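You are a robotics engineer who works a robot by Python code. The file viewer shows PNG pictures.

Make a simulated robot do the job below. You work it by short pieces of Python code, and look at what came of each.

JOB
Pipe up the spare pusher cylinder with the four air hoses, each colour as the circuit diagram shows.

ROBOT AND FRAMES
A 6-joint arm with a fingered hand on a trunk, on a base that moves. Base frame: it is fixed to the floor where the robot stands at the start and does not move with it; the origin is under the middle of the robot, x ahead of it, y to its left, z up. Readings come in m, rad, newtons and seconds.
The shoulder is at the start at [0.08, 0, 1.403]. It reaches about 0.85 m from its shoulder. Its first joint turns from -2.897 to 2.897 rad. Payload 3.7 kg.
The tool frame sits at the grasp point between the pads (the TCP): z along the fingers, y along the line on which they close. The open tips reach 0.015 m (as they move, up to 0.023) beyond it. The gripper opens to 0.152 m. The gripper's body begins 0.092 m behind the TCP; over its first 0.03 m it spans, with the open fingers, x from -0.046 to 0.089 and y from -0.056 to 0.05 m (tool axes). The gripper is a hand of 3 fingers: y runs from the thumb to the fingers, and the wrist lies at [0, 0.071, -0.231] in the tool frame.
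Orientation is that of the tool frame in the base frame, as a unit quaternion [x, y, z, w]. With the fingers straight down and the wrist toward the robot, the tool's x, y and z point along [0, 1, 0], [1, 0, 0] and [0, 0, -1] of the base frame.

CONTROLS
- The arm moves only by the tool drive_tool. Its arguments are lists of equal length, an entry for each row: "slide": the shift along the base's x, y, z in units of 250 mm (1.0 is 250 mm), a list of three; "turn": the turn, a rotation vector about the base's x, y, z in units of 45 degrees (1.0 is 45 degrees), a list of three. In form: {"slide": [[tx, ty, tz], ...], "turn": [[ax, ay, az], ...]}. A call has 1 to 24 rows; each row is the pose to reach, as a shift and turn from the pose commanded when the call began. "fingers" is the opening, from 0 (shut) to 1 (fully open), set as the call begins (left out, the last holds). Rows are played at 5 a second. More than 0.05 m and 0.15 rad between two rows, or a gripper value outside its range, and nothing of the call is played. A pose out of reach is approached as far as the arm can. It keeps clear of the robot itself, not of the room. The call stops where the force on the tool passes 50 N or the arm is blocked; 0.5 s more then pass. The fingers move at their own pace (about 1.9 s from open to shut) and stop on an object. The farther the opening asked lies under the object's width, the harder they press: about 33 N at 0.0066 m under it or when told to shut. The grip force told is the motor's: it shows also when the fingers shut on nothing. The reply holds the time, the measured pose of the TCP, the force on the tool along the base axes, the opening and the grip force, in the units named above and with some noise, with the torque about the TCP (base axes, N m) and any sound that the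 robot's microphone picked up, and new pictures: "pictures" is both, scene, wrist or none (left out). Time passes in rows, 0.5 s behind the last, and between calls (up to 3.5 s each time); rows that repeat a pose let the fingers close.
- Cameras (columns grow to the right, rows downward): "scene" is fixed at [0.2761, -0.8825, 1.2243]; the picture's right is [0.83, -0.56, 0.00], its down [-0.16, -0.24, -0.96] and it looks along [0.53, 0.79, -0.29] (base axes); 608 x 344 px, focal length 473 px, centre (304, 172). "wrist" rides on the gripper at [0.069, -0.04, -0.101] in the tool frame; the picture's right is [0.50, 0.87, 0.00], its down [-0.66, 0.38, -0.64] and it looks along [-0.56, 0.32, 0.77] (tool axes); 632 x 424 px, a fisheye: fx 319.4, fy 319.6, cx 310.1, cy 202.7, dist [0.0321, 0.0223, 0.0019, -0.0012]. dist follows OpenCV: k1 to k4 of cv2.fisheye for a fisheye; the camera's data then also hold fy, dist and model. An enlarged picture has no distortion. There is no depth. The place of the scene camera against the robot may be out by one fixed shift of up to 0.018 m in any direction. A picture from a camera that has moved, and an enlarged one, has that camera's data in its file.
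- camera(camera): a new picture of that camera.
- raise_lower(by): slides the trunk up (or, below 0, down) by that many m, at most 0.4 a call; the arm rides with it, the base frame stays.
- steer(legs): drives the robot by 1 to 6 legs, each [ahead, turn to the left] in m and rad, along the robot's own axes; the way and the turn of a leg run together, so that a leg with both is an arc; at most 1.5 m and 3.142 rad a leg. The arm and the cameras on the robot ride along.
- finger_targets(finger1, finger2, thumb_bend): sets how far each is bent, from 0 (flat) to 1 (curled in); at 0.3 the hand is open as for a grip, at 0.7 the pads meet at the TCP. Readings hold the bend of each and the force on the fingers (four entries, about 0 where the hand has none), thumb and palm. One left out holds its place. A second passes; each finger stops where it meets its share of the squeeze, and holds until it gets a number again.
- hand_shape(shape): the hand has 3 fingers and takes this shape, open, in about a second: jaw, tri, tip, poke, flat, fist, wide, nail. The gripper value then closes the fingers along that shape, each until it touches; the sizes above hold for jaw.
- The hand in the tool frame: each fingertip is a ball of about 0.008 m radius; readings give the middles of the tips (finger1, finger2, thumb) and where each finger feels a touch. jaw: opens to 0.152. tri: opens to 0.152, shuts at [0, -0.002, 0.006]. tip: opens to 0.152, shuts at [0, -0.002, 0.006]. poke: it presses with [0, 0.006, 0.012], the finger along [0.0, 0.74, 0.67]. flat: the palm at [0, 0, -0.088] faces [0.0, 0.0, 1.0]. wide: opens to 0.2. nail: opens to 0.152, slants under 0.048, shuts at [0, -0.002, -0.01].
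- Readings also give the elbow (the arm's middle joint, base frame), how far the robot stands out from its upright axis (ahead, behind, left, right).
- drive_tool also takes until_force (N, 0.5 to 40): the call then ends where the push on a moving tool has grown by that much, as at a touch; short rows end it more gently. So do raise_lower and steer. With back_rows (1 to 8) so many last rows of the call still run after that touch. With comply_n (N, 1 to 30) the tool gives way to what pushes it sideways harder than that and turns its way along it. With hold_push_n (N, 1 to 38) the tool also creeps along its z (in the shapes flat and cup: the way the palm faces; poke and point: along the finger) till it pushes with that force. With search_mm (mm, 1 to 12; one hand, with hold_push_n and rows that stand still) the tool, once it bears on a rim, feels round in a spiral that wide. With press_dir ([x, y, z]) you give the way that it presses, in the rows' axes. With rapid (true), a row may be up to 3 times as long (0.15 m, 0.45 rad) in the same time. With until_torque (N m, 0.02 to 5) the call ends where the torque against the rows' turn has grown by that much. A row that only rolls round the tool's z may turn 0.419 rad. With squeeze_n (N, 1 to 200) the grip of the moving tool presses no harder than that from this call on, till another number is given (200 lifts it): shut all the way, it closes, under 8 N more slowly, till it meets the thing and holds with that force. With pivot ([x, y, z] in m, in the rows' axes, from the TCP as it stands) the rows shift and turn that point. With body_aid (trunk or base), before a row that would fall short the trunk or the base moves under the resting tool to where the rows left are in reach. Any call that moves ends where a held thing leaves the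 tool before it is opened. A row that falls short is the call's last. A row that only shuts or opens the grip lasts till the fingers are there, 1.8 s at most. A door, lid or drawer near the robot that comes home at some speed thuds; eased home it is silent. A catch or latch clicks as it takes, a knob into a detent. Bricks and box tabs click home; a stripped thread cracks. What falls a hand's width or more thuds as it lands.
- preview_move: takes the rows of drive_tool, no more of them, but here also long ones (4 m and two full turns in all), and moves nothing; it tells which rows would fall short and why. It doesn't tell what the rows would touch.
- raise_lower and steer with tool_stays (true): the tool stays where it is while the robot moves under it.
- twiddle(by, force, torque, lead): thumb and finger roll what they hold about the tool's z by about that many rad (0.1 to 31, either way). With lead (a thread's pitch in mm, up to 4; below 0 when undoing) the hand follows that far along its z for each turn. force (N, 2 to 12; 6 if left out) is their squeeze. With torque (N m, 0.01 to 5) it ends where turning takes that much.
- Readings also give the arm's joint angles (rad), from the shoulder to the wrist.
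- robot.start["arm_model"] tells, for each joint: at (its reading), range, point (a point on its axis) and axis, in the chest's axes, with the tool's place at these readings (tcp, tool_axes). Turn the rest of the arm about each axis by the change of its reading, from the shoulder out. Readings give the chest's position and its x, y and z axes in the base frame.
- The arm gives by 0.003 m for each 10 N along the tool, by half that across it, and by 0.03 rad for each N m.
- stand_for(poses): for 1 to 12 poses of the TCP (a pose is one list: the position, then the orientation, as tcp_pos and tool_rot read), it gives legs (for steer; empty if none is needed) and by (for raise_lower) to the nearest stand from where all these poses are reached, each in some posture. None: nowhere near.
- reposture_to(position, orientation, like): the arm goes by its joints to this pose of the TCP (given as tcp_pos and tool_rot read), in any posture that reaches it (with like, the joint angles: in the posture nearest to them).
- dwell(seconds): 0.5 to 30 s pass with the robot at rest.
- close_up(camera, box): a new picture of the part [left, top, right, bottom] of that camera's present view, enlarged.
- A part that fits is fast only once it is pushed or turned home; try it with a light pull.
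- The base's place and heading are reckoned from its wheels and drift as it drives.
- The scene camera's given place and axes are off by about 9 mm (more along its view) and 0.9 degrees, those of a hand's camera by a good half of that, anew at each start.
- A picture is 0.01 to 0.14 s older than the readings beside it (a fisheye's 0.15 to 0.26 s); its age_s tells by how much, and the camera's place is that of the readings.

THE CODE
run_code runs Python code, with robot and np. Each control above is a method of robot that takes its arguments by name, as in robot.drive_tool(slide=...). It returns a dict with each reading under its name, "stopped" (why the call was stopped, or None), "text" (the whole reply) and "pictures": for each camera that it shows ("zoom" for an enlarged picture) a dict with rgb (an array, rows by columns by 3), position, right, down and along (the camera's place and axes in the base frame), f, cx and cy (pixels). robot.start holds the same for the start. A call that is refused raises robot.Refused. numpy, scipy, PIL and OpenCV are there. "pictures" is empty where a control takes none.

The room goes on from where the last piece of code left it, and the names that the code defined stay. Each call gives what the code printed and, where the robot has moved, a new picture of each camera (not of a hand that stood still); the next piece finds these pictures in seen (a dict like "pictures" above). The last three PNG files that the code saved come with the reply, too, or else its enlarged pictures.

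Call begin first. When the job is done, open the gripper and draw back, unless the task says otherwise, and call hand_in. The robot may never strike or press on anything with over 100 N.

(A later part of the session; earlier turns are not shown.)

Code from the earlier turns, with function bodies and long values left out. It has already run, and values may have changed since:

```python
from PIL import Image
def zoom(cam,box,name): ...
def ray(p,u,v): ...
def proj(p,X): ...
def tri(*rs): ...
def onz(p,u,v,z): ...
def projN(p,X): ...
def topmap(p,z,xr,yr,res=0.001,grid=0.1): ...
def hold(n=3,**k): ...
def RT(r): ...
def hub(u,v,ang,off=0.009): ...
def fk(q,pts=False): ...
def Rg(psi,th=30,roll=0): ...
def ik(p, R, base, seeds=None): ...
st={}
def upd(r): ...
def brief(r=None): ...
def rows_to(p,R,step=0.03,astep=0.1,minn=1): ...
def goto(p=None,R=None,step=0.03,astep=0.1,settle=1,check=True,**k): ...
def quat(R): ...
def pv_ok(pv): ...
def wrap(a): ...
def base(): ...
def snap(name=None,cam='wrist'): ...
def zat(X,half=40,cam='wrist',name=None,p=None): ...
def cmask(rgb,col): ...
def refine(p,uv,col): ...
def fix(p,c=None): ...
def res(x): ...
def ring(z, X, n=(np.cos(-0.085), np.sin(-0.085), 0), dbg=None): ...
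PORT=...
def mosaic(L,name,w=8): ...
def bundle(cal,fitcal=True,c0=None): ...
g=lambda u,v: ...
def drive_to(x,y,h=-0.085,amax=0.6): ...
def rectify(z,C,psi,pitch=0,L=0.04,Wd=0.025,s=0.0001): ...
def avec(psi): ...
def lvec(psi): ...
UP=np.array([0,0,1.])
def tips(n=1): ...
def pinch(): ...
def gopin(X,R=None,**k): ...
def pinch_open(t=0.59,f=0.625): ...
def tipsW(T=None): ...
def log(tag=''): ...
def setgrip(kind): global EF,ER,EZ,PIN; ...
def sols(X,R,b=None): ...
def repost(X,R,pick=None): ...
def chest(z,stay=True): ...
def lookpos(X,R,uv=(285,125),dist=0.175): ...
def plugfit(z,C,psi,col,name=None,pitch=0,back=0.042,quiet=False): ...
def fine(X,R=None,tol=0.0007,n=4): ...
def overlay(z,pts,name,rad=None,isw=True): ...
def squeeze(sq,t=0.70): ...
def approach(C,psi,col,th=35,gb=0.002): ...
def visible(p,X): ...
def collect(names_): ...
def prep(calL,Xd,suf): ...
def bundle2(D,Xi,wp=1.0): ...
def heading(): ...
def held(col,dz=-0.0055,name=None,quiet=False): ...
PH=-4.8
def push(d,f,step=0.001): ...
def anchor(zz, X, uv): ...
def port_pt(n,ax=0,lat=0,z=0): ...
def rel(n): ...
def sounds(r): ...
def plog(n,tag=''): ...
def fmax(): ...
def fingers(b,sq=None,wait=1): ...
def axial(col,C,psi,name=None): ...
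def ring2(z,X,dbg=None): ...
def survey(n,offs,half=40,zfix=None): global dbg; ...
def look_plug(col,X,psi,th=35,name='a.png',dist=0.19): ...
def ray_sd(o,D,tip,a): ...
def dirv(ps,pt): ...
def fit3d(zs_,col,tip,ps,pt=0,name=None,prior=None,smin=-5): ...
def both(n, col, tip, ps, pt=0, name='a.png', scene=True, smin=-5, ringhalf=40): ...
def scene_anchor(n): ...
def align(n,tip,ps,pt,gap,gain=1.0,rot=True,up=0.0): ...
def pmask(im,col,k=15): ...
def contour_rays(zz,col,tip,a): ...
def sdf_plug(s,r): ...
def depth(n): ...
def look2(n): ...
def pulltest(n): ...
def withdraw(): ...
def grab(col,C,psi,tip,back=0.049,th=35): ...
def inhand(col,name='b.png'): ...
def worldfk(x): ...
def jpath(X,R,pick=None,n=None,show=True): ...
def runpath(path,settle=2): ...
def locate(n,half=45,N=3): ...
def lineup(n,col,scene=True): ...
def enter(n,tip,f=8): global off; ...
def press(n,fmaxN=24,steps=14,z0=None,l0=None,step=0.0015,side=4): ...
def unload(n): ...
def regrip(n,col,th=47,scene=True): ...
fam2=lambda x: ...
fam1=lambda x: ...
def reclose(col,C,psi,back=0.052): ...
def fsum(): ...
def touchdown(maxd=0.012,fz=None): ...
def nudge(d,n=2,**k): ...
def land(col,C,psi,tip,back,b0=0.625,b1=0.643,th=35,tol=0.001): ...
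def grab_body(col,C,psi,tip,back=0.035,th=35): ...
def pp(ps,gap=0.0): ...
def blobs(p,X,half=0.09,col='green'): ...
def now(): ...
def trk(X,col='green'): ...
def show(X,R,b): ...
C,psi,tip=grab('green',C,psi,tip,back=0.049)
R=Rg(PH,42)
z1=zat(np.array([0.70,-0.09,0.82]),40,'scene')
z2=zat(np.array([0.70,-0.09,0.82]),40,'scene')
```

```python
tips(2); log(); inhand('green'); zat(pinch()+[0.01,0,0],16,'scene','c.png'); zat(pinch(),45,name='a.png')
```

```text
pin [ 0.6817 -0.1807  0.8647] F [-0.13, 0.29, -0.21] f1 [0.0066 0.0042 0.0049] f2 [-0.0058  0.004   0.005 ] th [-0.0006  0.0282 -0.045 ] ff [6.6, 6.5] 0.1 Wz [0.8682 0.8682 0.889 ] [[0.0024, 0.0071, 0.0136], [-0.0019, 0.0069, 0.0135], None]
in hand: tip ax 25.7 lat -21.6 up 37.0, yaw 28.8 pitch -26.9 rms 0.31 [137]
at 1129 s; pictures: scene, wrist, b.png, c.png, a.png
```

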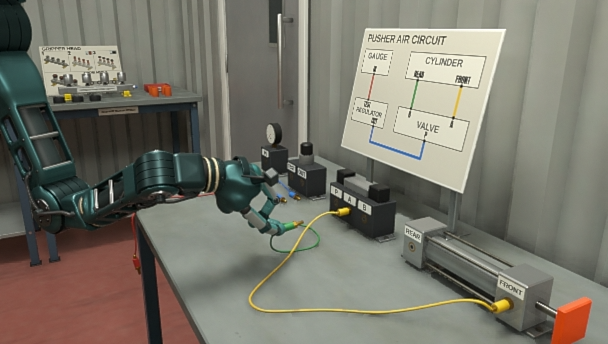

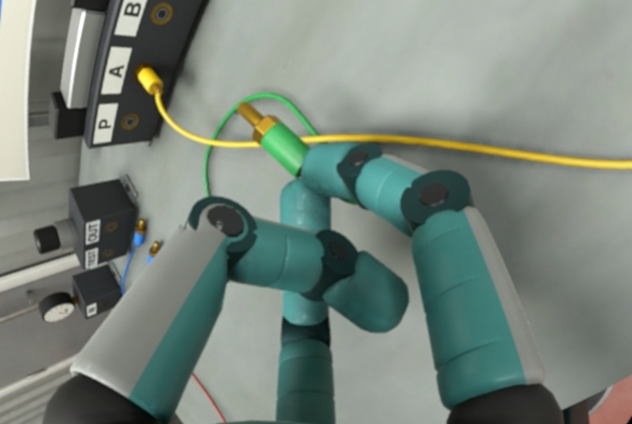

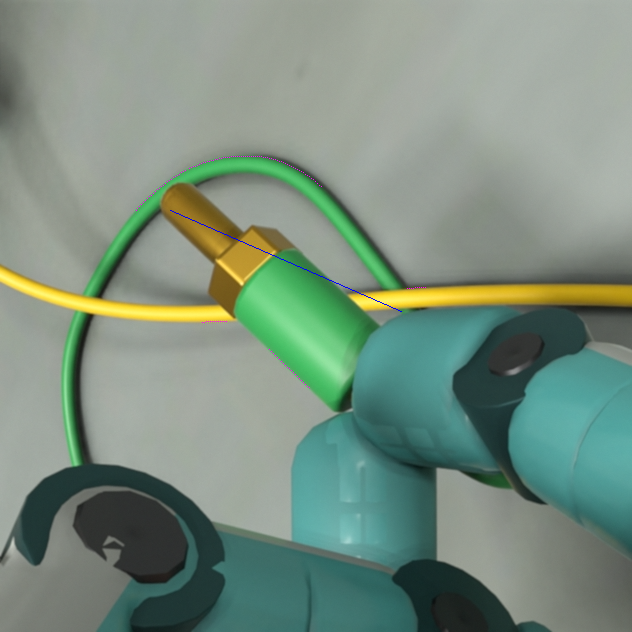

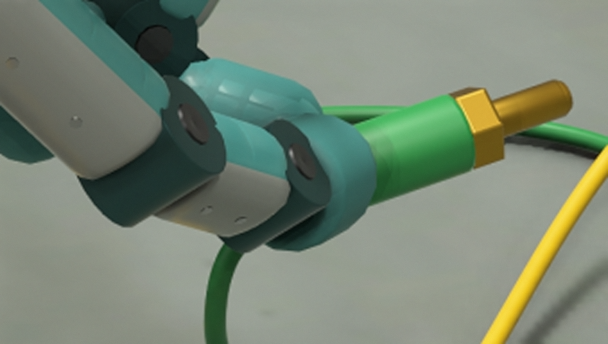

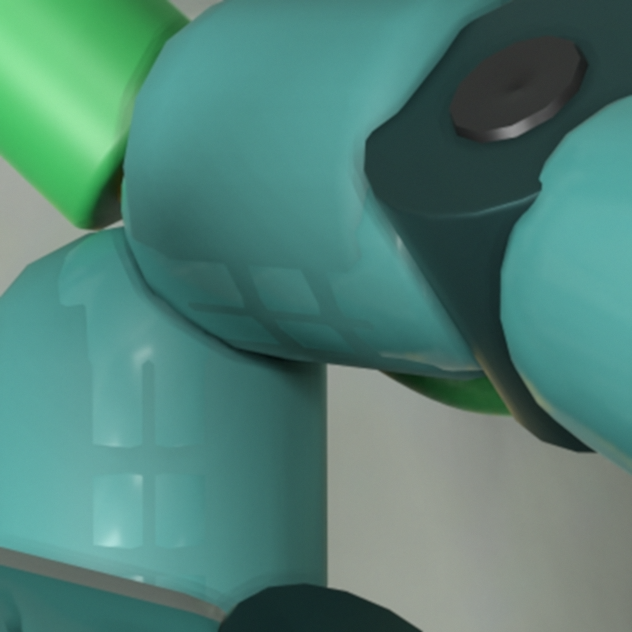

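```python
gopin([0.66,-0.19,0.875],step=0.006); gopin([0.70,-0.21,0.875],step=0.006); log(); z1=zat(np.array([0.72,-0.12,0.82]),36,'scene')
gopin([0.76,-0.20,0.868],step=0.006,settle=2); log(); z2=zat(np.array([0.72,-0.12,0.82]),36,'scene')
Image.fromarray(np.vstack([z1['rgb'],z2['rgb']])).save('a.png'); inhand('green'); brief()
```

```text
pin [ 0.6999 -0.2075  0.876 ] F [0.3, -0.7, 0.1] f1 [0.0066 0.0042 0.0049] f2 [-0.0058  0.004   0.005 ] th [ 0.0005  0.0272 -0.0446] ff [6.8, 6.3] 0.0 Wz [0.8795 0.8795 0.9007] [[0.0028, 0.0071, 0.0129], [-0.0019, 0.0081, 0.0126], None]
 pin [ 0.7603 -0.2013  0.868 ] F [-0.04, -0.15, -0.17] f1 [0.0066 0.0042 0.0049] f2 [-0.0058  0.004   0.005 ] th [-0.0002  0.0275 -0.0448] ff [6.7, 6.3] 0.0 Wz [0.8715 0.8715 0.8927] [[0.0027, 0.0059, 0.0135], [-0.0016, 0.0066, 0.0134], None]
in hand: tip ax 56.7 lat -3.0 up 2.9, yaw -2.4 pitch 8.9 rms 0.06 [226]
t 1134.9 p [0.7638, -0.2016, 0.8779] F [-0.04, -0.15, -0.17] q [0.829, 0.464, 0.0, 1.511, 1.098, -0.995, 2.168] bend [0.7, 0.71, 1.0] ff [6.7, 6.3, 0.0, 0.1, 0.0, 0.0] stop None {}
at 1135 s; pictures: scene, wrist, a.png, b.png
```

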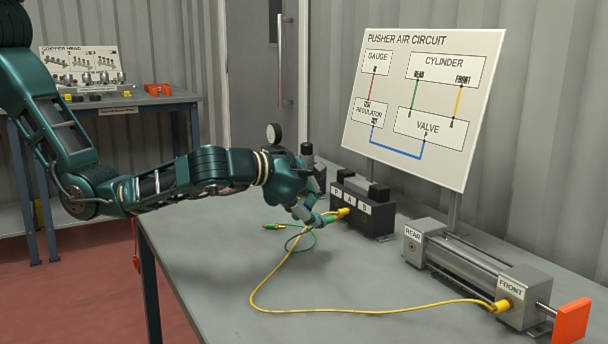

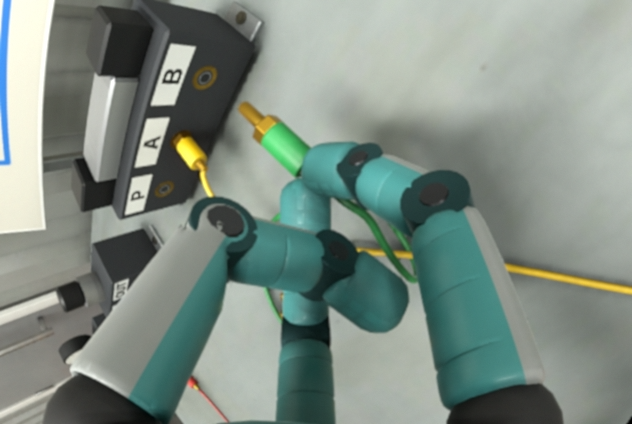

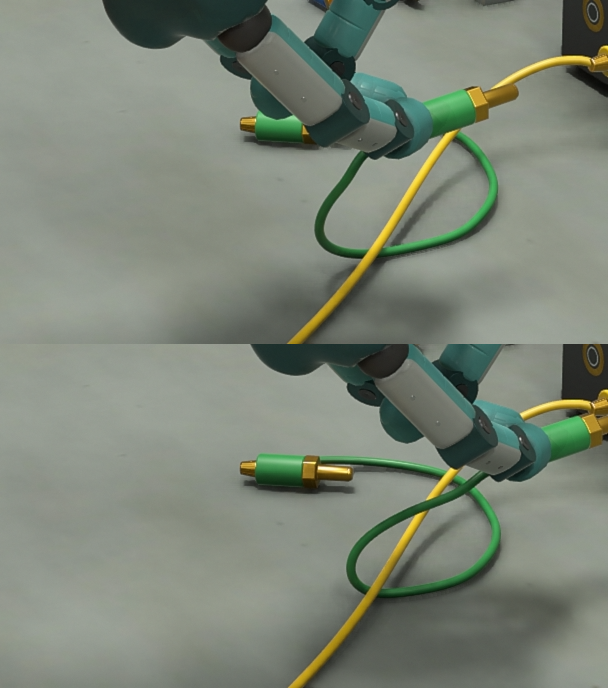

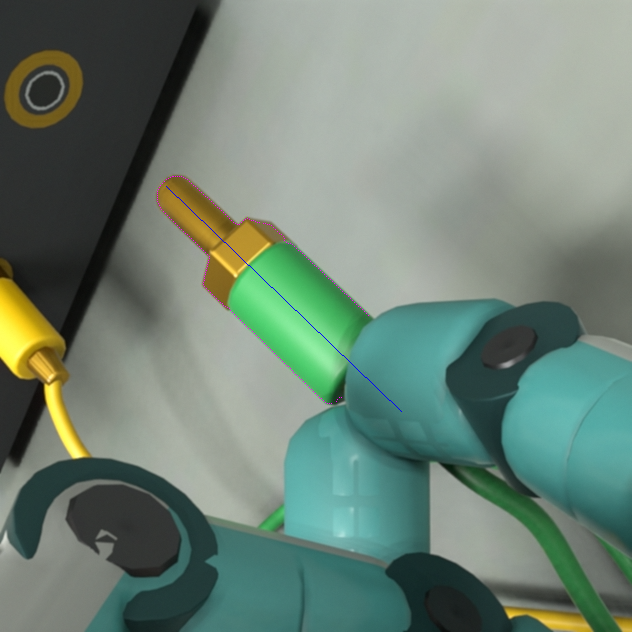

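```python
n='B'; PORT[n]=PORT[n]+[-0.002,-0.005,0]
gopin(port_pt(n,-0.10,0,0.018),Rg(PH+2,35),step=0.006,astep=0.04,settle=2); log(); locate(n); zs=scene_anchor(n); Image.fromarray(zs['rgb']).save('c.png'); zat(PORT[n],45,name='b.png'); brief()
```

```text
pin [ 0.7899 -0.1843  0.8595] F [-0.02, -0.08, -0.09] f1 [0.0066 0.0042 0.0049] f2 [-0.0058  0.004   0.005 ] th [-0.0002  0.0275 -0.0448] ff [6.9, 6.5] 0.0 Wz [0.8625 0.8625 0.8899] [[0.0022, 0.0072, 0.0129], [-0.0015, 0.0077, 0.0128], None]
B [ 0.8892 -0.1901  0.8418] e 0.5
B [ 0.8882 -0.1909  0.842 ] e 0.6
B [ 0.8895 -0.1904  0.841 ] e 0.5
scene anchor [322.3977 171.1566] 0.009344173509747455 0.5284155569436422 [-0.0028  0.002  -0.001 ]
t 1138.1 p [0.7941, -0.1846, 0.87] F [-0.01, -0.08, -0.67] q [0.737, 0.548, 0.0, 1.429, 0.941, -1.028, 2.264] bend [0.7, 0.71, 1.0] ff [7.0, 6.6, 0.0, 0.0, 0.1, 0.0] stop None {}
at 1138 s; pictures: scene, wrist, c.png, b.png
```

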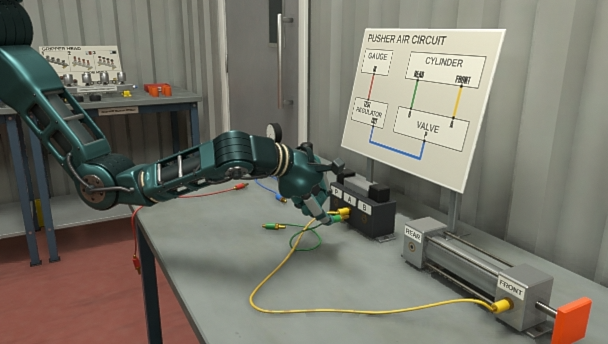

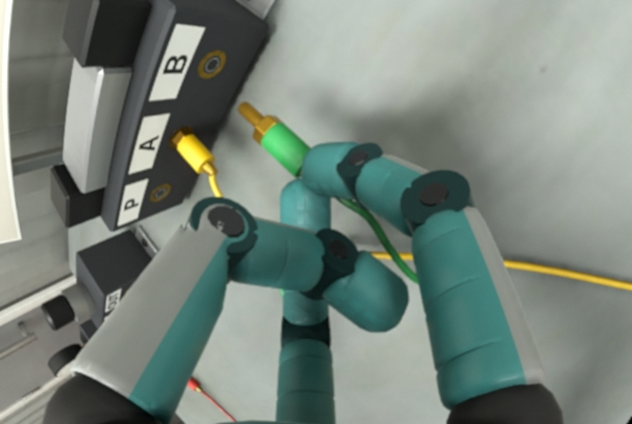

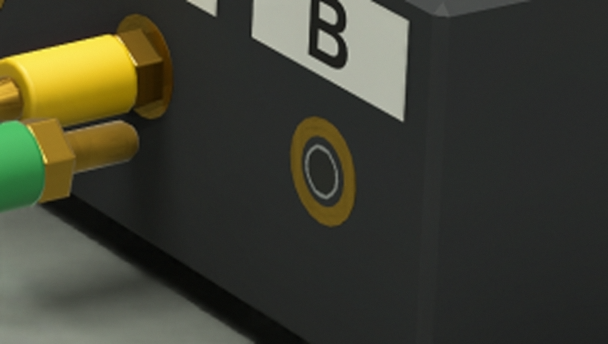

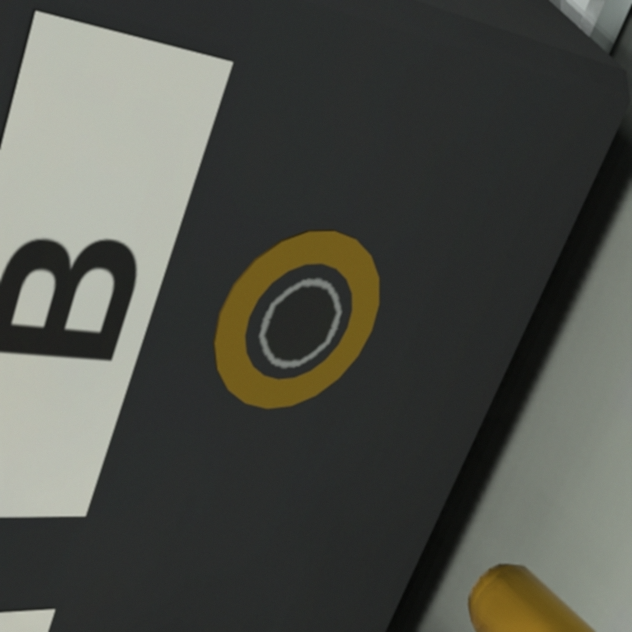

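```python
tip,ps,pt=lineup('B','green'); log(); brief(); look2('B')
```

```text
in hand: tip ax 56.1 lat -2.5 up -3.6, yaw -2.3 pitch 2.5 rms 0.06 [228]
tip ax -18.1 lat 0.1 up 1.7 mm, yaw 1.5 pitch -1.0 rms 0.13 [265, 141] shift [0.248  0.025  0.2261] ring [-0.1084  0.0566 -0.3882]
tip ax -11.7 lat -0.3 up 0.3 mm, yaw 1.3 pitch -0.6 rms 0.14 [260, 139] shift [ 0.5422 -0.5787  0.1441] ring [-0.3829  0.6794 -0.3391]
 pin [ 0.82   -0.1843  0.844 ] F [0.06, 0.04, -0.48] f1 [0.0066 0.0042 0.0049] f2 [-0.0058  0.004   0.005 ] th [ 0.0001  0.0282 -0.0439] ff [6.9, 6.5] 0.0 Wz [0.847  0.847  0.8732] [[0.0023, 0.0052, 0.013], [-0.0019, 0.0071, 0.0133], None]
t 1141.1 p [0.8247, -0.1845, 0.8534] F [0.06, 0.04, -0.48] q [0.691, 0.602, 0.0, 1.271, 0.965, -0.93, 2.192] bend [0.7, 0.71, 1.0] ff [6.9, 6.5, 0.0, 0.0, 0.0, 0.1] stop None {}
at 1145 s; pictures: scene, wrist, a.png, b.png, c.png
```

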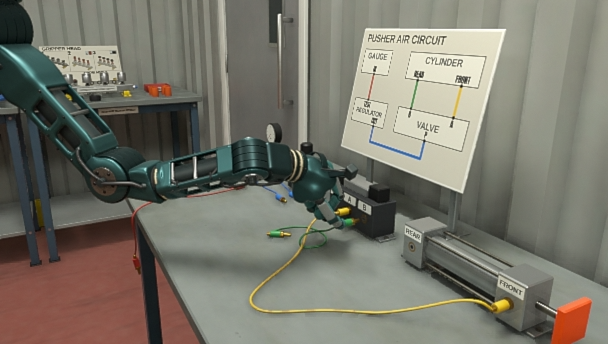

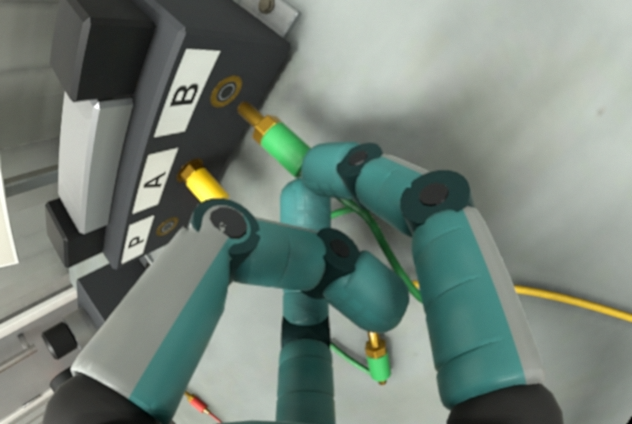

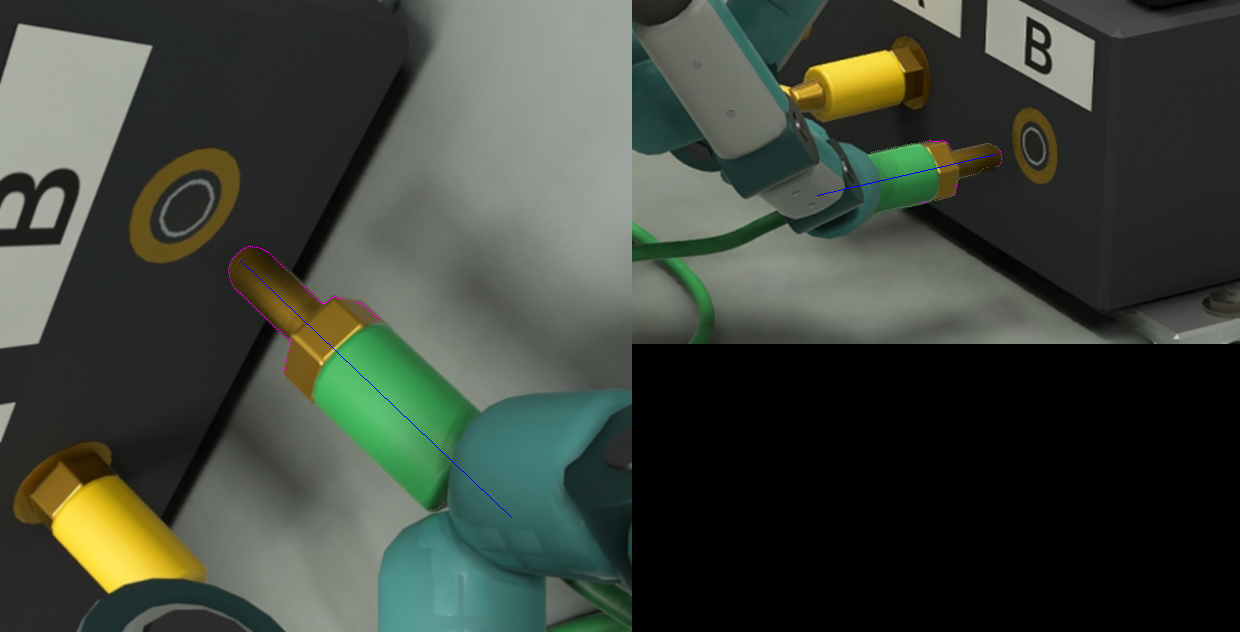

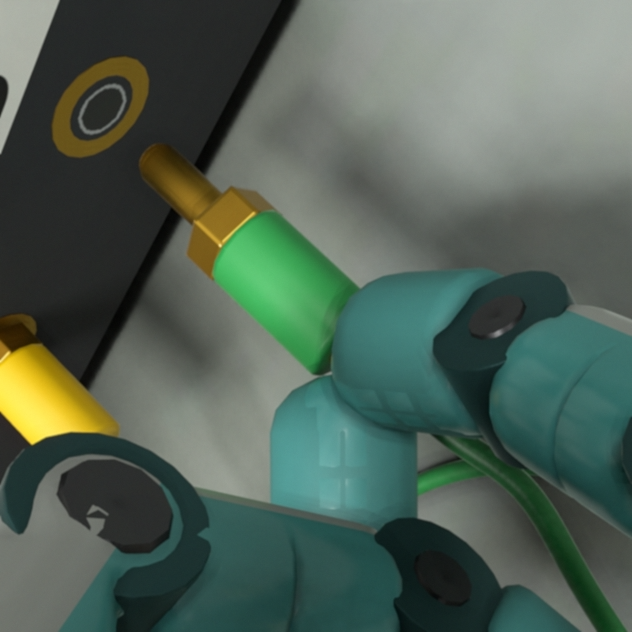

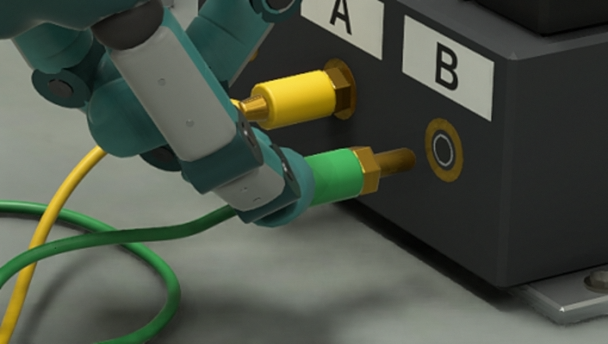

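```python
z0,l0=enter('B',tip); r=press('B',19,18,z0,l0,side=3); print(r); look2('B'); brief()
```

```text
depth 5.0 rel [-0.0525 -0.001   0.0034] Fa -2.2 Fl -0.2 Fz -0.4 ff [6.9, 6.5] x [0.0066, -0.0058] [[0.0034, 0.0061, 0.0128], [-0.0015, 0.0075, 0.0128]] 
0 rel [-0.0529 -0.0002  0.0026] Fa -3.1 Fl -0.3 Fz -0.1 ff [6.9, 6.5] x [0.0066, -0.0058] [[0.0031, 0.0066, 0.0134], [-0.002, 0.0064, 0.0132]] 
1 rel [-0.0504 -0.0008  0.002 ] Fa -4.2 Fl 0.1 Fz -0.5 ff [7.2, 6.8] x [0.0066, -0.0058] [[0.0023, 0.006, 0.0123], [-0.0018, 0.0065, 0.0128]] 
2 rel [-0.0495 -0.0003  0.0029] Fa -3.5 Fl 0.3 Fz -0.6 ff [7.4, 7.0] x [0.0066, -0.0058] [[0.0028, 0.0058, 0.014], [-0.0017, 0.0074, 0.0136]] 
3 rel [-0.0465  0.0002  0.0032] Fa -2.3 Fl -0.1 Fz -0.1 ff [4.9, 5.4] x [0.0074, -0.0071] [[0.0031, 0.0072, 0.0145], [-0.0026, 0.0069, 0.0141]] 
4 rel [-0.045   0.0007  0.0026] Fa -3.4 Fl -0.5 Fz 0.1 ff [6.9, 5.7] x [0.0074, -0.0068] [[0.0036, 0.0051, 0.0144], [-0.0033, 0.0071, 0.0138]] 
5 rel [-0.0445  0.0008  0.0027] Fa -6.0 Fl -0.6 Fz 0.1 ff [7.3, 5.6] x [0.0074, -0.0068] [[0.0063, 0.0053, 0.0142], [-0.0029, 0.0069, 0.0147]] 
6 rel [-0.0447  0.0003  0.0032] Fa -6.5 Fl 0.0 Fz 0.9 ff [5.2, 8.0] x [0.0074, -0.0068] [[0.0053, 0.0041, 0.0152], [-0.0052, 0.0064, 0.015]] 
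7 rel [-0.0445  0.0002  0.0031] Fa -8.3 Fl 0.6 Fz 1.3 ff [5.5, 8.4] x [0.0074, -0.0068] [[0.005, 0.0026, 0.0155], [-0.0047, 0.0053, 0.016]] 
8 rel [-0.043   0.0001  0.0027] Fa -10.7 Fl 1.2 Fz 2.1 ff [6.2, 7.6] x [0.0085, -0.0068] [[0.0066, 0.0025, 0.0149], [-0.005, 0.0039, 0.0152]] 
9 rel [-0.0425  0.0013  0.0034] Fa -13.7 Fl 1.3 Fz 2.2 ff [6.6, 8.8] x [0.0085, -0.0068] [[0.0067, 0.0031, 0.0152], [-0.0061, 0.0032, 0.0153]] 
10 rel [-0.0423  0.001   0.0033] Fa -15.1 Fl 2.4 Fz 2.5 ff [6.2, 10.5] x [0.0085, -0.0068] [[0.0066, 0.0027, 0.0155], [-0.0061, 0.0036, 0.0149]] 
False
t 1163.3 p [0.8516, -0.1862, 0.8542] F [-14.8, 3.7, 2.49] q [0.651, 0.684, 0.0, 1.112, 0.981, -0.864, 2.147] bend [0.69, 0.7, 1.0] ff [6.2, 10.5, 0.1, 0.0, 0.0, 0.0] stop None {}
at 1163 s; pictures: scene, wrist, b.png, c.png
```

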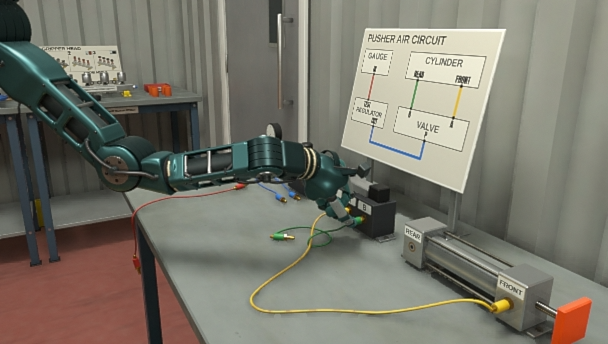

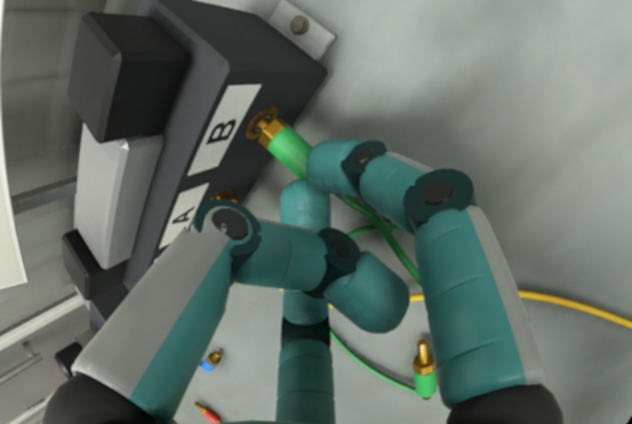

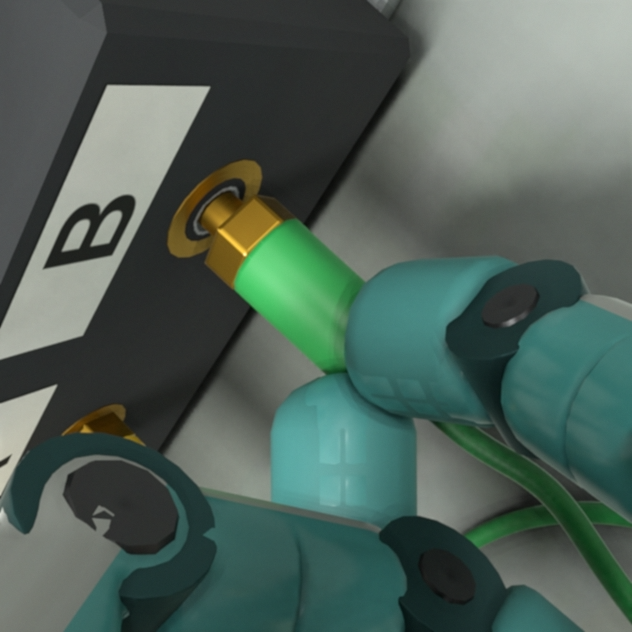

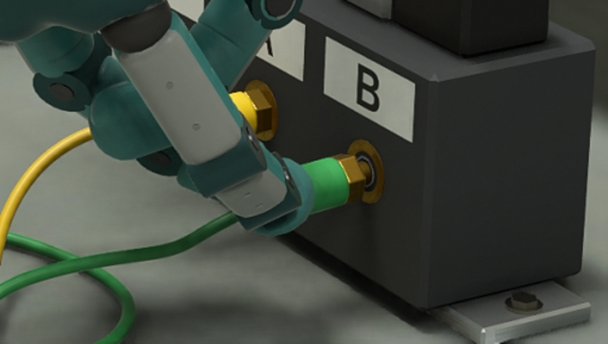

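```python
regrip('B','green'); r=press('B',21,16,z0=0,l0=0); print(r, st['r'].get('heard')); look2('B'); brief()
```

```text
unloaded rel [-0.0434  0.0013  0.0014] Fa -1.3 Fl 1.9 Fz 2.4 ff [4.2, 5.2] x [0.0085, -0.0068] [[0.0072, 0.0029, 0.0139], [-0.0027, 0.0061, 0.0134]] 
tip ax 10.3 lat -0.2 up 0.2 mm, yaw -0.1 pitch 1.0 rms 0.16 [169, 94] shift [0.5408 0.6987 0.8958] ring [ 0.0115 -0.392  -1.4684]
[-0.0004 -0.0001 -0.0004] [-0.0438  0.0001  0.0004]
 rel [-0.0442  0.0003  0.0007] Fa -0.9 Fl 0.3 Fz 0.3 ff [3.8, 4.1] x [0.0067, -0.0068] [[0.0022, 0.0073, 0.0129], [-0.0029, 0.0073, 0.0122]] 
 rel [-0.0443  0.0001  0.0003] Fa -0.7 Fl -0.6 Fz 0.4 ff [9.2, 8.9] x [0.0055, -0.0082] [[0.0025, 0.0076, 0.0134], [-0.0033, 0.0061, 0.0121]] 
0 rel [-0.0441  0.0001  0.0005] Fa -3.6 Fl -0.2 Fz 0.0 ff [9.4, 9.5] x [0.0055, -0.0082] [[0.0021, 0.0071, 0.0127], [-0.0023, 0.0074, 0.0121]] 
1 rel [-0.0439  0.0005  0.0005] Fa -6.8 Fl -0.1 Fz -0.0 ff [10.7, 10.5] x [0.0055, -0.0067] [[0.0029, 0.0068, 0.012], [-0.0028, 0.0063, 0.0119]] 
2 rel [-0.0446 -0.0009 -0.0003] Fa -8.3 Fl 0.3 Fz -0.2 ff [10.7, 10.4] x [0.0055, -0.0067] [[0.0018, 0.0065, 0.012], [-0.0026, 0.0069, 0.0125]] 
3 rel [-0.0441 -0.0007 -0.0006] Fa -10.9 Fl -0.0 Fz 0.1 ff [10.5, 12.2] x [0.0062, -0.0067] [[0.0029, 0.0058, 0.0122], [-0.0037, 0.0057, 0.0114]] 
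4 rel [-0.0429  0.0002  0.0001] Fa -11.9 Fl 0.1 Fz -0.2 ff [10.8, 10.5] x [0.0062, -0.0067] [[0.0028, 0.0062, 0.0121], [-0.0043, 0.0062, 0.0118]] 
5 rel [-0.0408  0.0005 -0.0001] Fa -10.1 Fl -0.0 Fz 0.4 ff [11.1, 10.2] x [0.0062, -0.0067] [[0.0033, 0.0051, 0.0123], [-0.0043, 0.0065, 0.0114]] 
NUDGE {'heard': 'snap'}
6 rel [-0.0385  0.0004  0.0021] Fa -10.3 Fl -0.0 Fz 0.1 ff [11.4, 10.0] x [0.0062, -0.0067] [[0.0038, 0.0044, 0.0135], [-0.0039, 0.0065, 0.0124]] {'heard': 'snap'}
True snap
t 1188.1 p [0.8533, -0.1871, 0.8538] F [-10.26, 0.85, 0.09] q [0.674, 0.574, 0.0, 1.148, 1.311, -0.724, 1.873] bend [0.71, 0.7, 1.0] ff [11.4, 10.0, 0.0, 0.0, 0.1, 0.1] stop None {'heard': 'snap'}
at 1188 s; pictures: scene, wrist, a.png, b.png, c.png
```

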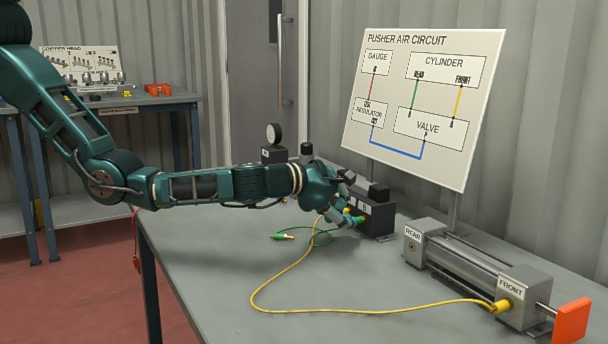

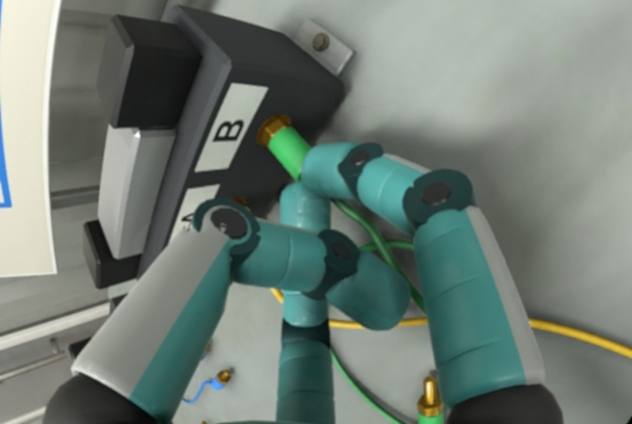

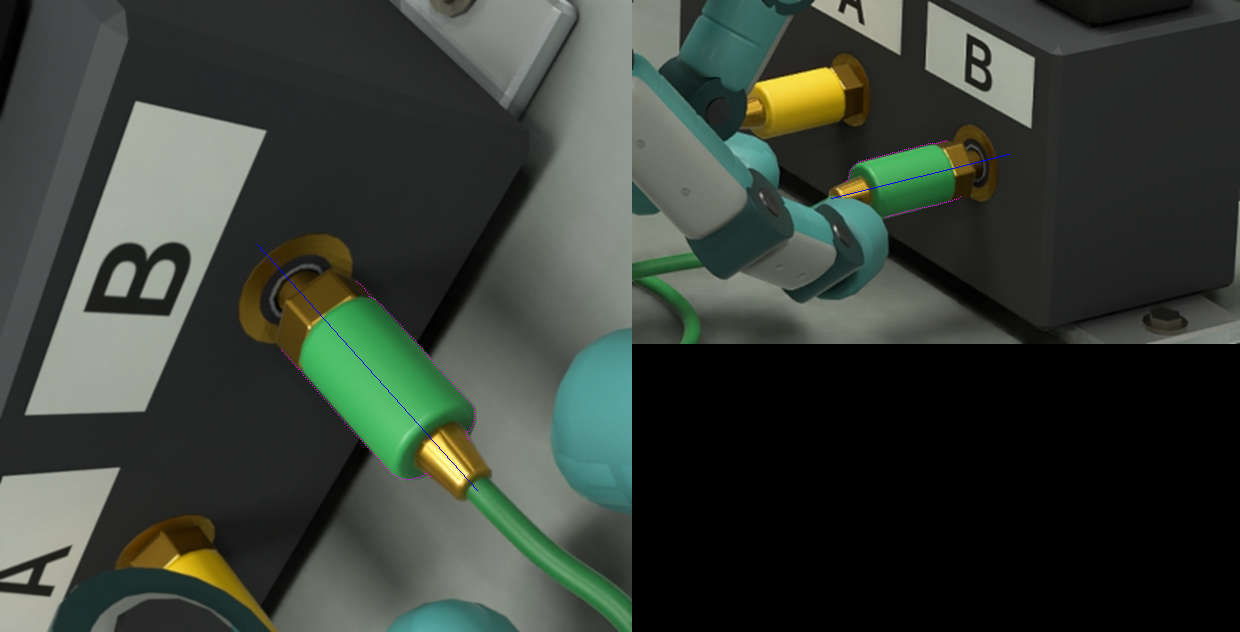

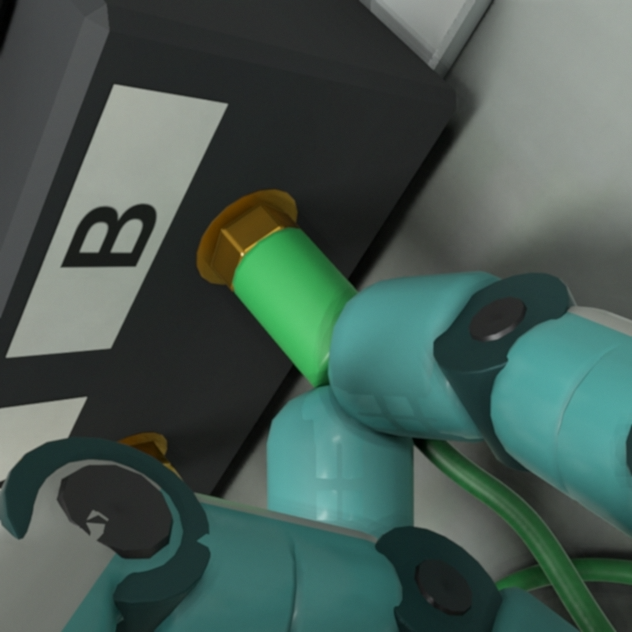

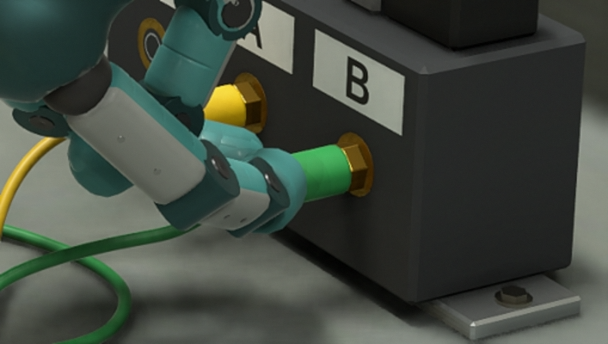

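```python
def release(n):
    fingers(0.61,20); nudge(-0.008*avec(PH),2); nudge(0.02*UP,4); goto(st['p']+0.04*UP-0.03*avec(PH),step=0.01); tips(); log()
pulltest('B'); release('B'); zat(PORT['B']+[-0.03,0.02,0],18,'scene','c.png')
R=Rg(0,35); X=np.array([0.70,-0.12,0.8075]); goto(lookpos(X,R,(290,80),0.22),R,step=0.02,astep=0.08); tips()
p=snap('a.png'); Image.fromarray(topmap(fix(p),0.8075,(0.56,0.92),(-0.28,0.06),res=0.0006,grid=0.05)).save('b.png'); print(blobs(p,X,0.14)[0]); brief()
```

```text
pull rel [-0.0385  0.0004  0.0022] Fa -6.8 Fl -0.5 Fz 0.0 ff [10.5, 9.3] x [0.0062, -0.0067] [[0.0041, 0.0059, 0.0116], [-0.0028, 0.0063, 0.0106]] 
pull rel [-0.0385  0.0006  0.0024] Fa -1.9 Fl -1.0 Fz 0.2 ff [9.9, 8.5] x [0.0062, -0.0067] [[0.0033, 0.0058, 0.0117], [-0.0024, 0.0068, 0.0108]] 
pull rel [-0.0406  0.0019  0.0016] Fa 1.8 Fl -0.4 Fz 0.2 ff [9.0, 8.3] x [0.0062, -0.0067] [[0.0024, 0.0073, 0.0121], [-0.0025, 0.0072, 0.0113]] 
pull rel [-0.0446  0.0009  0.0008] Fa 0.6 Fl 0.3 Fz 0.4 ff [6.7, 6.4] x [0.0062, -0.0055] [[0.0017, 0.005, 0.0133], [-0.0027, 0.0046, 0.0138]] 
pull rel [-0.0465  0.0003  0.0012] Fa 0.1 Fl 0.1 Fz -0.1 ff [4.6, 4.0] x [0.0054, -0.006] [[0.0023, 0.0029, 0.0108], [-0.0017, 0.003, 0.0113]] 
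NUDGE stopped in row 4: the held thing left the tool; the commanded pose is now the measured one
pull rel [-0.0471  0.0005  0.0012] Fa 0.6 Fl 0.4 Fz -0.4 ff [0.0, 0.0] x [0.0034, -0.0049] None {'stopped in row 4': 'the held thing left the tool; the commanded pose is now the measured one'}
 pin [ 0.804  -0.1827  0.9015] F [0.3, -0.12, 0.03] f1 [0.0217 0.0128 0.0065] f2 [-0.0222  0.013   0.0061] th [ 0.0002  0.0294 -0.0402] ff [0.0, 0.1] 0.0 Wz [0.8977 0.8981 0.9173] 
[(array([ 0.7335, -0.1076,  0.8075]), np.float64(-46.66560443681102))]
t 1204.9 p [0.6287, -0.1156, 0.8908] F [0.31, -0.09, -0.26] q [1.009, 0.187, 0.0, 2.11, 1.068, -1.421, 2.398] bend [0.61, 0.61, 1.0] ff [0.0, 0.0, 0.0, 0.0, 0.0, 0.0] stop None {}
at 1205 s; pictures: scene, wrist, c.png, a.png, b.png
```

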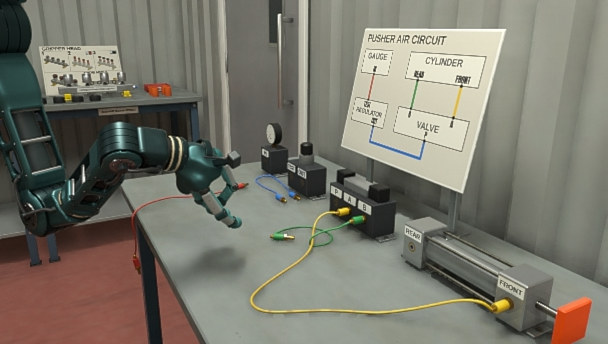

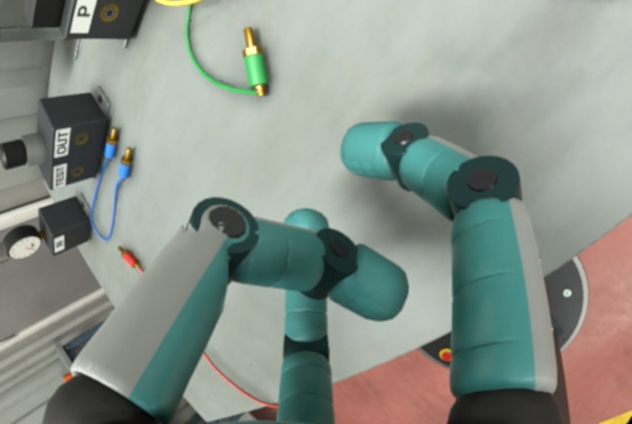

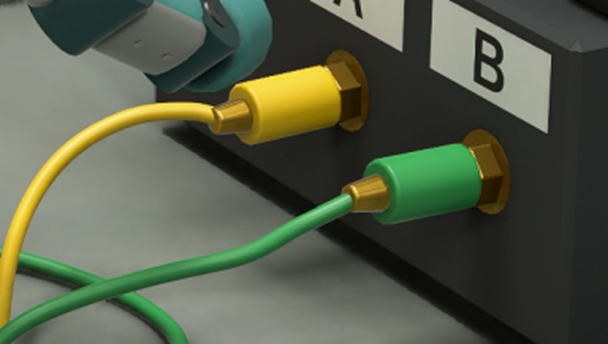

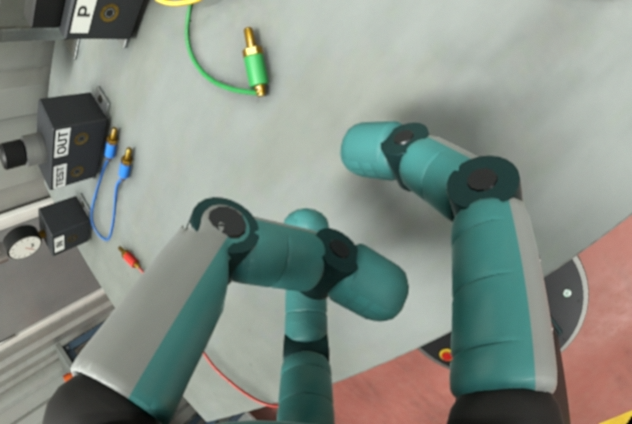

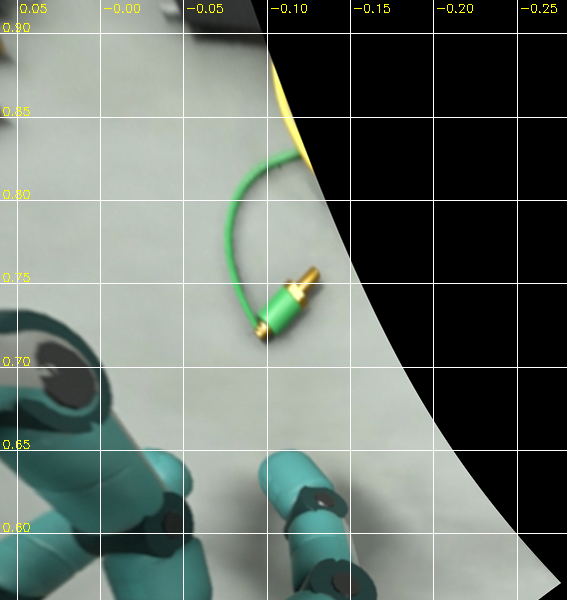

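```python
gopin(pinch()+[0.0,0.08,0.0],step=0.02); chest(1.43,False); drive_to(0.205,0.0); print(base(),pinch())
repost([0.66,-0.06,1.05],Rg(-46,30),pick=fam2); chest(1.33,False); chest(1.24,True); brief()
R=Rg(-46,35); X=np.array([0.735,-0.11,0.8075]); goto(lookpos(X,R,(290,110),0.2),R,step=0.02,astep=0.08); tips()
p=snap('a.png'); Image.fromarray(topmap(fix(p),0.8075,(0.6,0.92),(-0.28,0.02),res=0.0006,grid=0.05)).save('b.png'); print(blobs(p,X,0.14)[0]); brief()
```

```text
[[0.0, 0.623], [-0.156, 0.0], [0.0, -1.2], [0.156, 0.0], [0.0, 0.6]]
(0.206, -0.0003, -0.091, 1.4277) [ 0.6134 -0.208   1.0915]
to [-0.36  0.01  2.23 -0.99 -1.43 -2.38]
t 1227.8 p [0.6646, -0.0645, 0.963] F [-0.4, -0.1, -0.2] q [-0.354, 0.211, 0.0, 2.414, -0.965, -1.642, -2.693] bend [0.61, 0.61, 1.0] ff [0.1, 0.0, 0.1, 0.1, 0.0, 0.0] stop None {}
[(array([ 0.733 , -0.1093,  0.8075]), np.float64(-42.54805973915261))]
t 1229.8 p [0.6931, -0.0745, 0.869] F [-0.09, 0.51, -0.04] q [-0.335, 0.035, 0.0, 2.122, -1.045, -1.307, -2.304] bend [0.61, 0.61, 1.0] ff [0.0, 0.0, 0.0, 0.0, 0.1, 0.0] stop None {}
at 1230 s; pictures: scene, wrist, a.png, b.png
```

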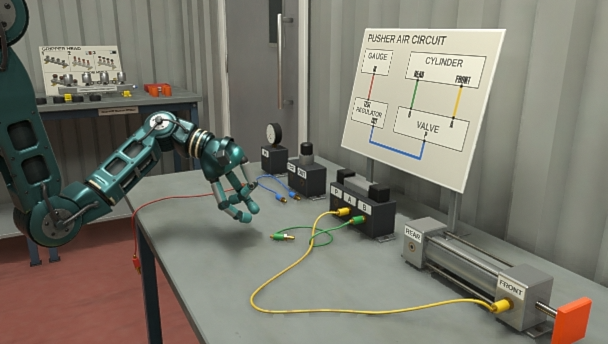

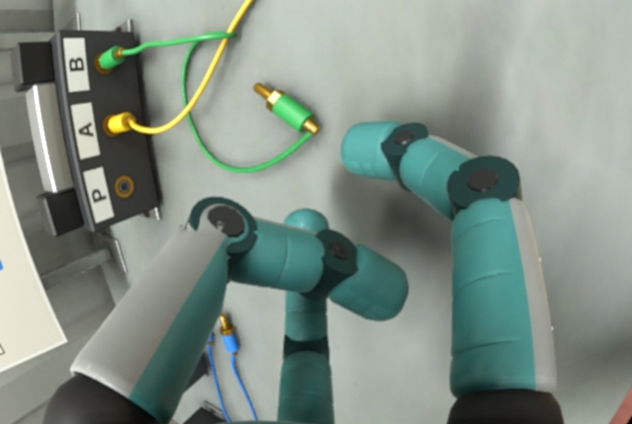

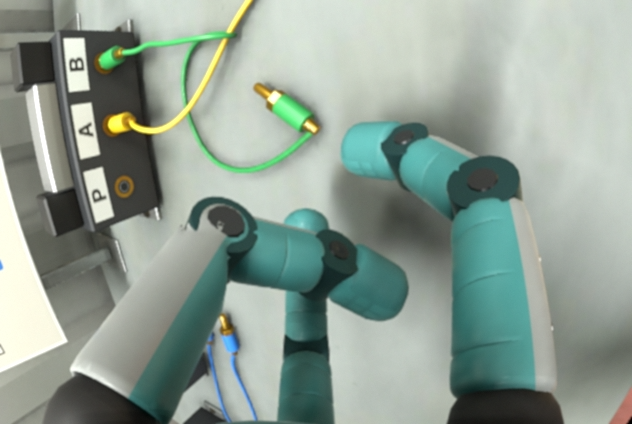

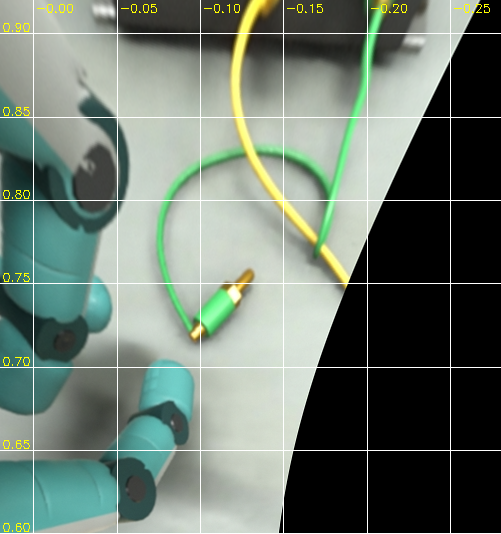

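```python
C,psi,tip=look_plug('green',[0.733,-0.1093,0.8075],-45)
_axial=axial
def axial(col,C,psi,name=None):
    o=_axial(col,C,psi,name)
    if abs(o[1]-psi)>14 or np.linalg.norm(o[0]-C)>0.009:
        Image.fromarray(o[5]['rgb']).save('a.png'); raise Exception('fit jumped %s %s -> %s %s'%(C,psi,o[0],o[1]))
    return o
```

```text
plug C [ 0.7325 -0.108   0.8075] psi -42.8 tip [ 0.7564 -0.13    0.8075] w stem 6.53 body 14.43 n 95/159
at 1231 s; pictures: scene, wrist, a.png
```

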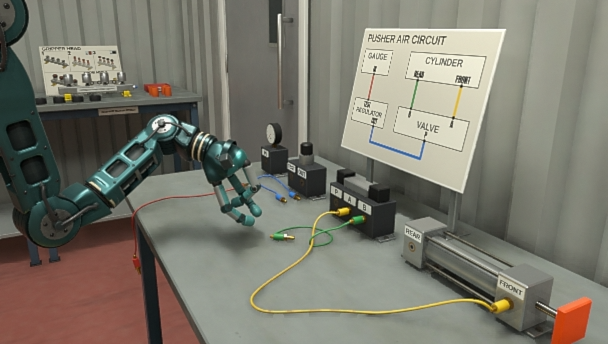

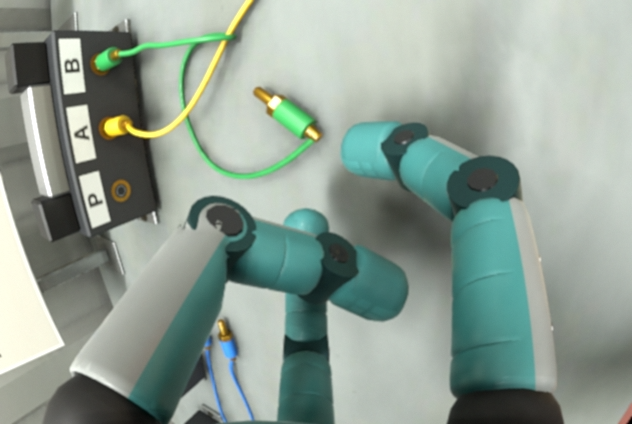

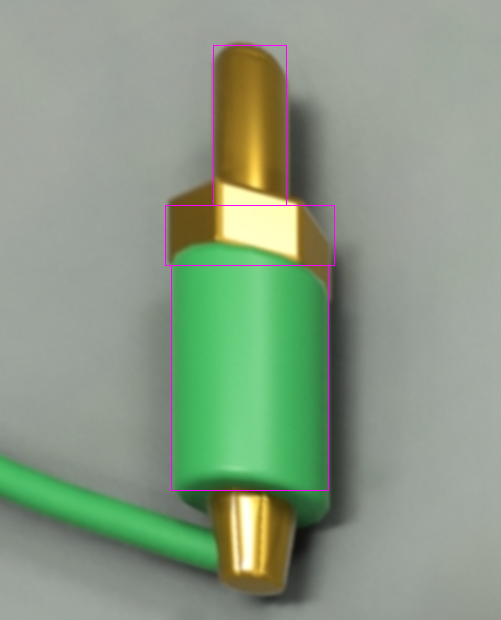

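```python
C,psi,tip=grab_body('green',C,psi,tip,0.032); brief()
```

```text
PIN behind tip 31.6 mm, rear lateral -1.8 mm, yaw -0.6
PIN behind tip 32.9 mm, rear lateral 1.3 mm, yaw -0.5
PIN behind tip 32.2 mm, rear lateral -0.2 mm, yaw -0.8
PIN behind tip 31.6 mm, rear lateral 0.1 mm, yaw -0.6
down pin [ 0.7331 -0.1086  0.8122] F [-0.26, 0.3, 1.36] f1 [0.0187 0.0094 0.0059] f2 [-0.0181  0.0107  0.0059] th [-0.0004  0.0291 -0.0401] ff [0.3, 0.2] 0.1 Wz [0.8113 0.8107 0.8377] [[0.0141, 0.0146, 0.0162], [-0.0139, 0.0139, 0.0163], None]
light pin [ 0.7331 -0.1085  0.8121] F [0.07, 0.26, 0.75] f1 [0.014  0.0089 0.0057] f2 [-0.0143  0.0079  0.0061] th [-0.0003  0.0293 -0.0407] ff [1.1, 1.2] 0.0 Wz [0.8117 0.812  0.838 ] [[0.0072, 0.0091, 0.0072], [-0.0079, 0.0089, 0.0079], None]
sq pin [ 0.7318 -0.1082  0.8133] F [-0.3, 0.55, 2.3] f1 [0.0135 0.0082 0.0073] f2 [-0.0129  0.0077  0.0086] th [ 0.0001  0.0298 -0.0409] ff [3.1, 3.3] 0.0 Wz [0.812  0.8113 0.8391] [[0.0064, 0.0083, 0.0097], [-0.0067, 0.0091, 0.0082], None]
PIN behind tip 33.9 mm, rear lateral -0.8 mm, yaw 0.7
t 1250.7 p [0.7352, -0.1114, 0.8227] F [-0.3, 0.55, 2.3] q [-0.168, 0.061, 0.0, 1.894, -0.962, -1.025, -2.232] bend [0.66, 0.66, 1.0] ff [3.1, 3.3, 0.1, 0.1, 0.0, 0.0] stop None {}
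at 1251 s; pictures: scene, wrist, a.png
```

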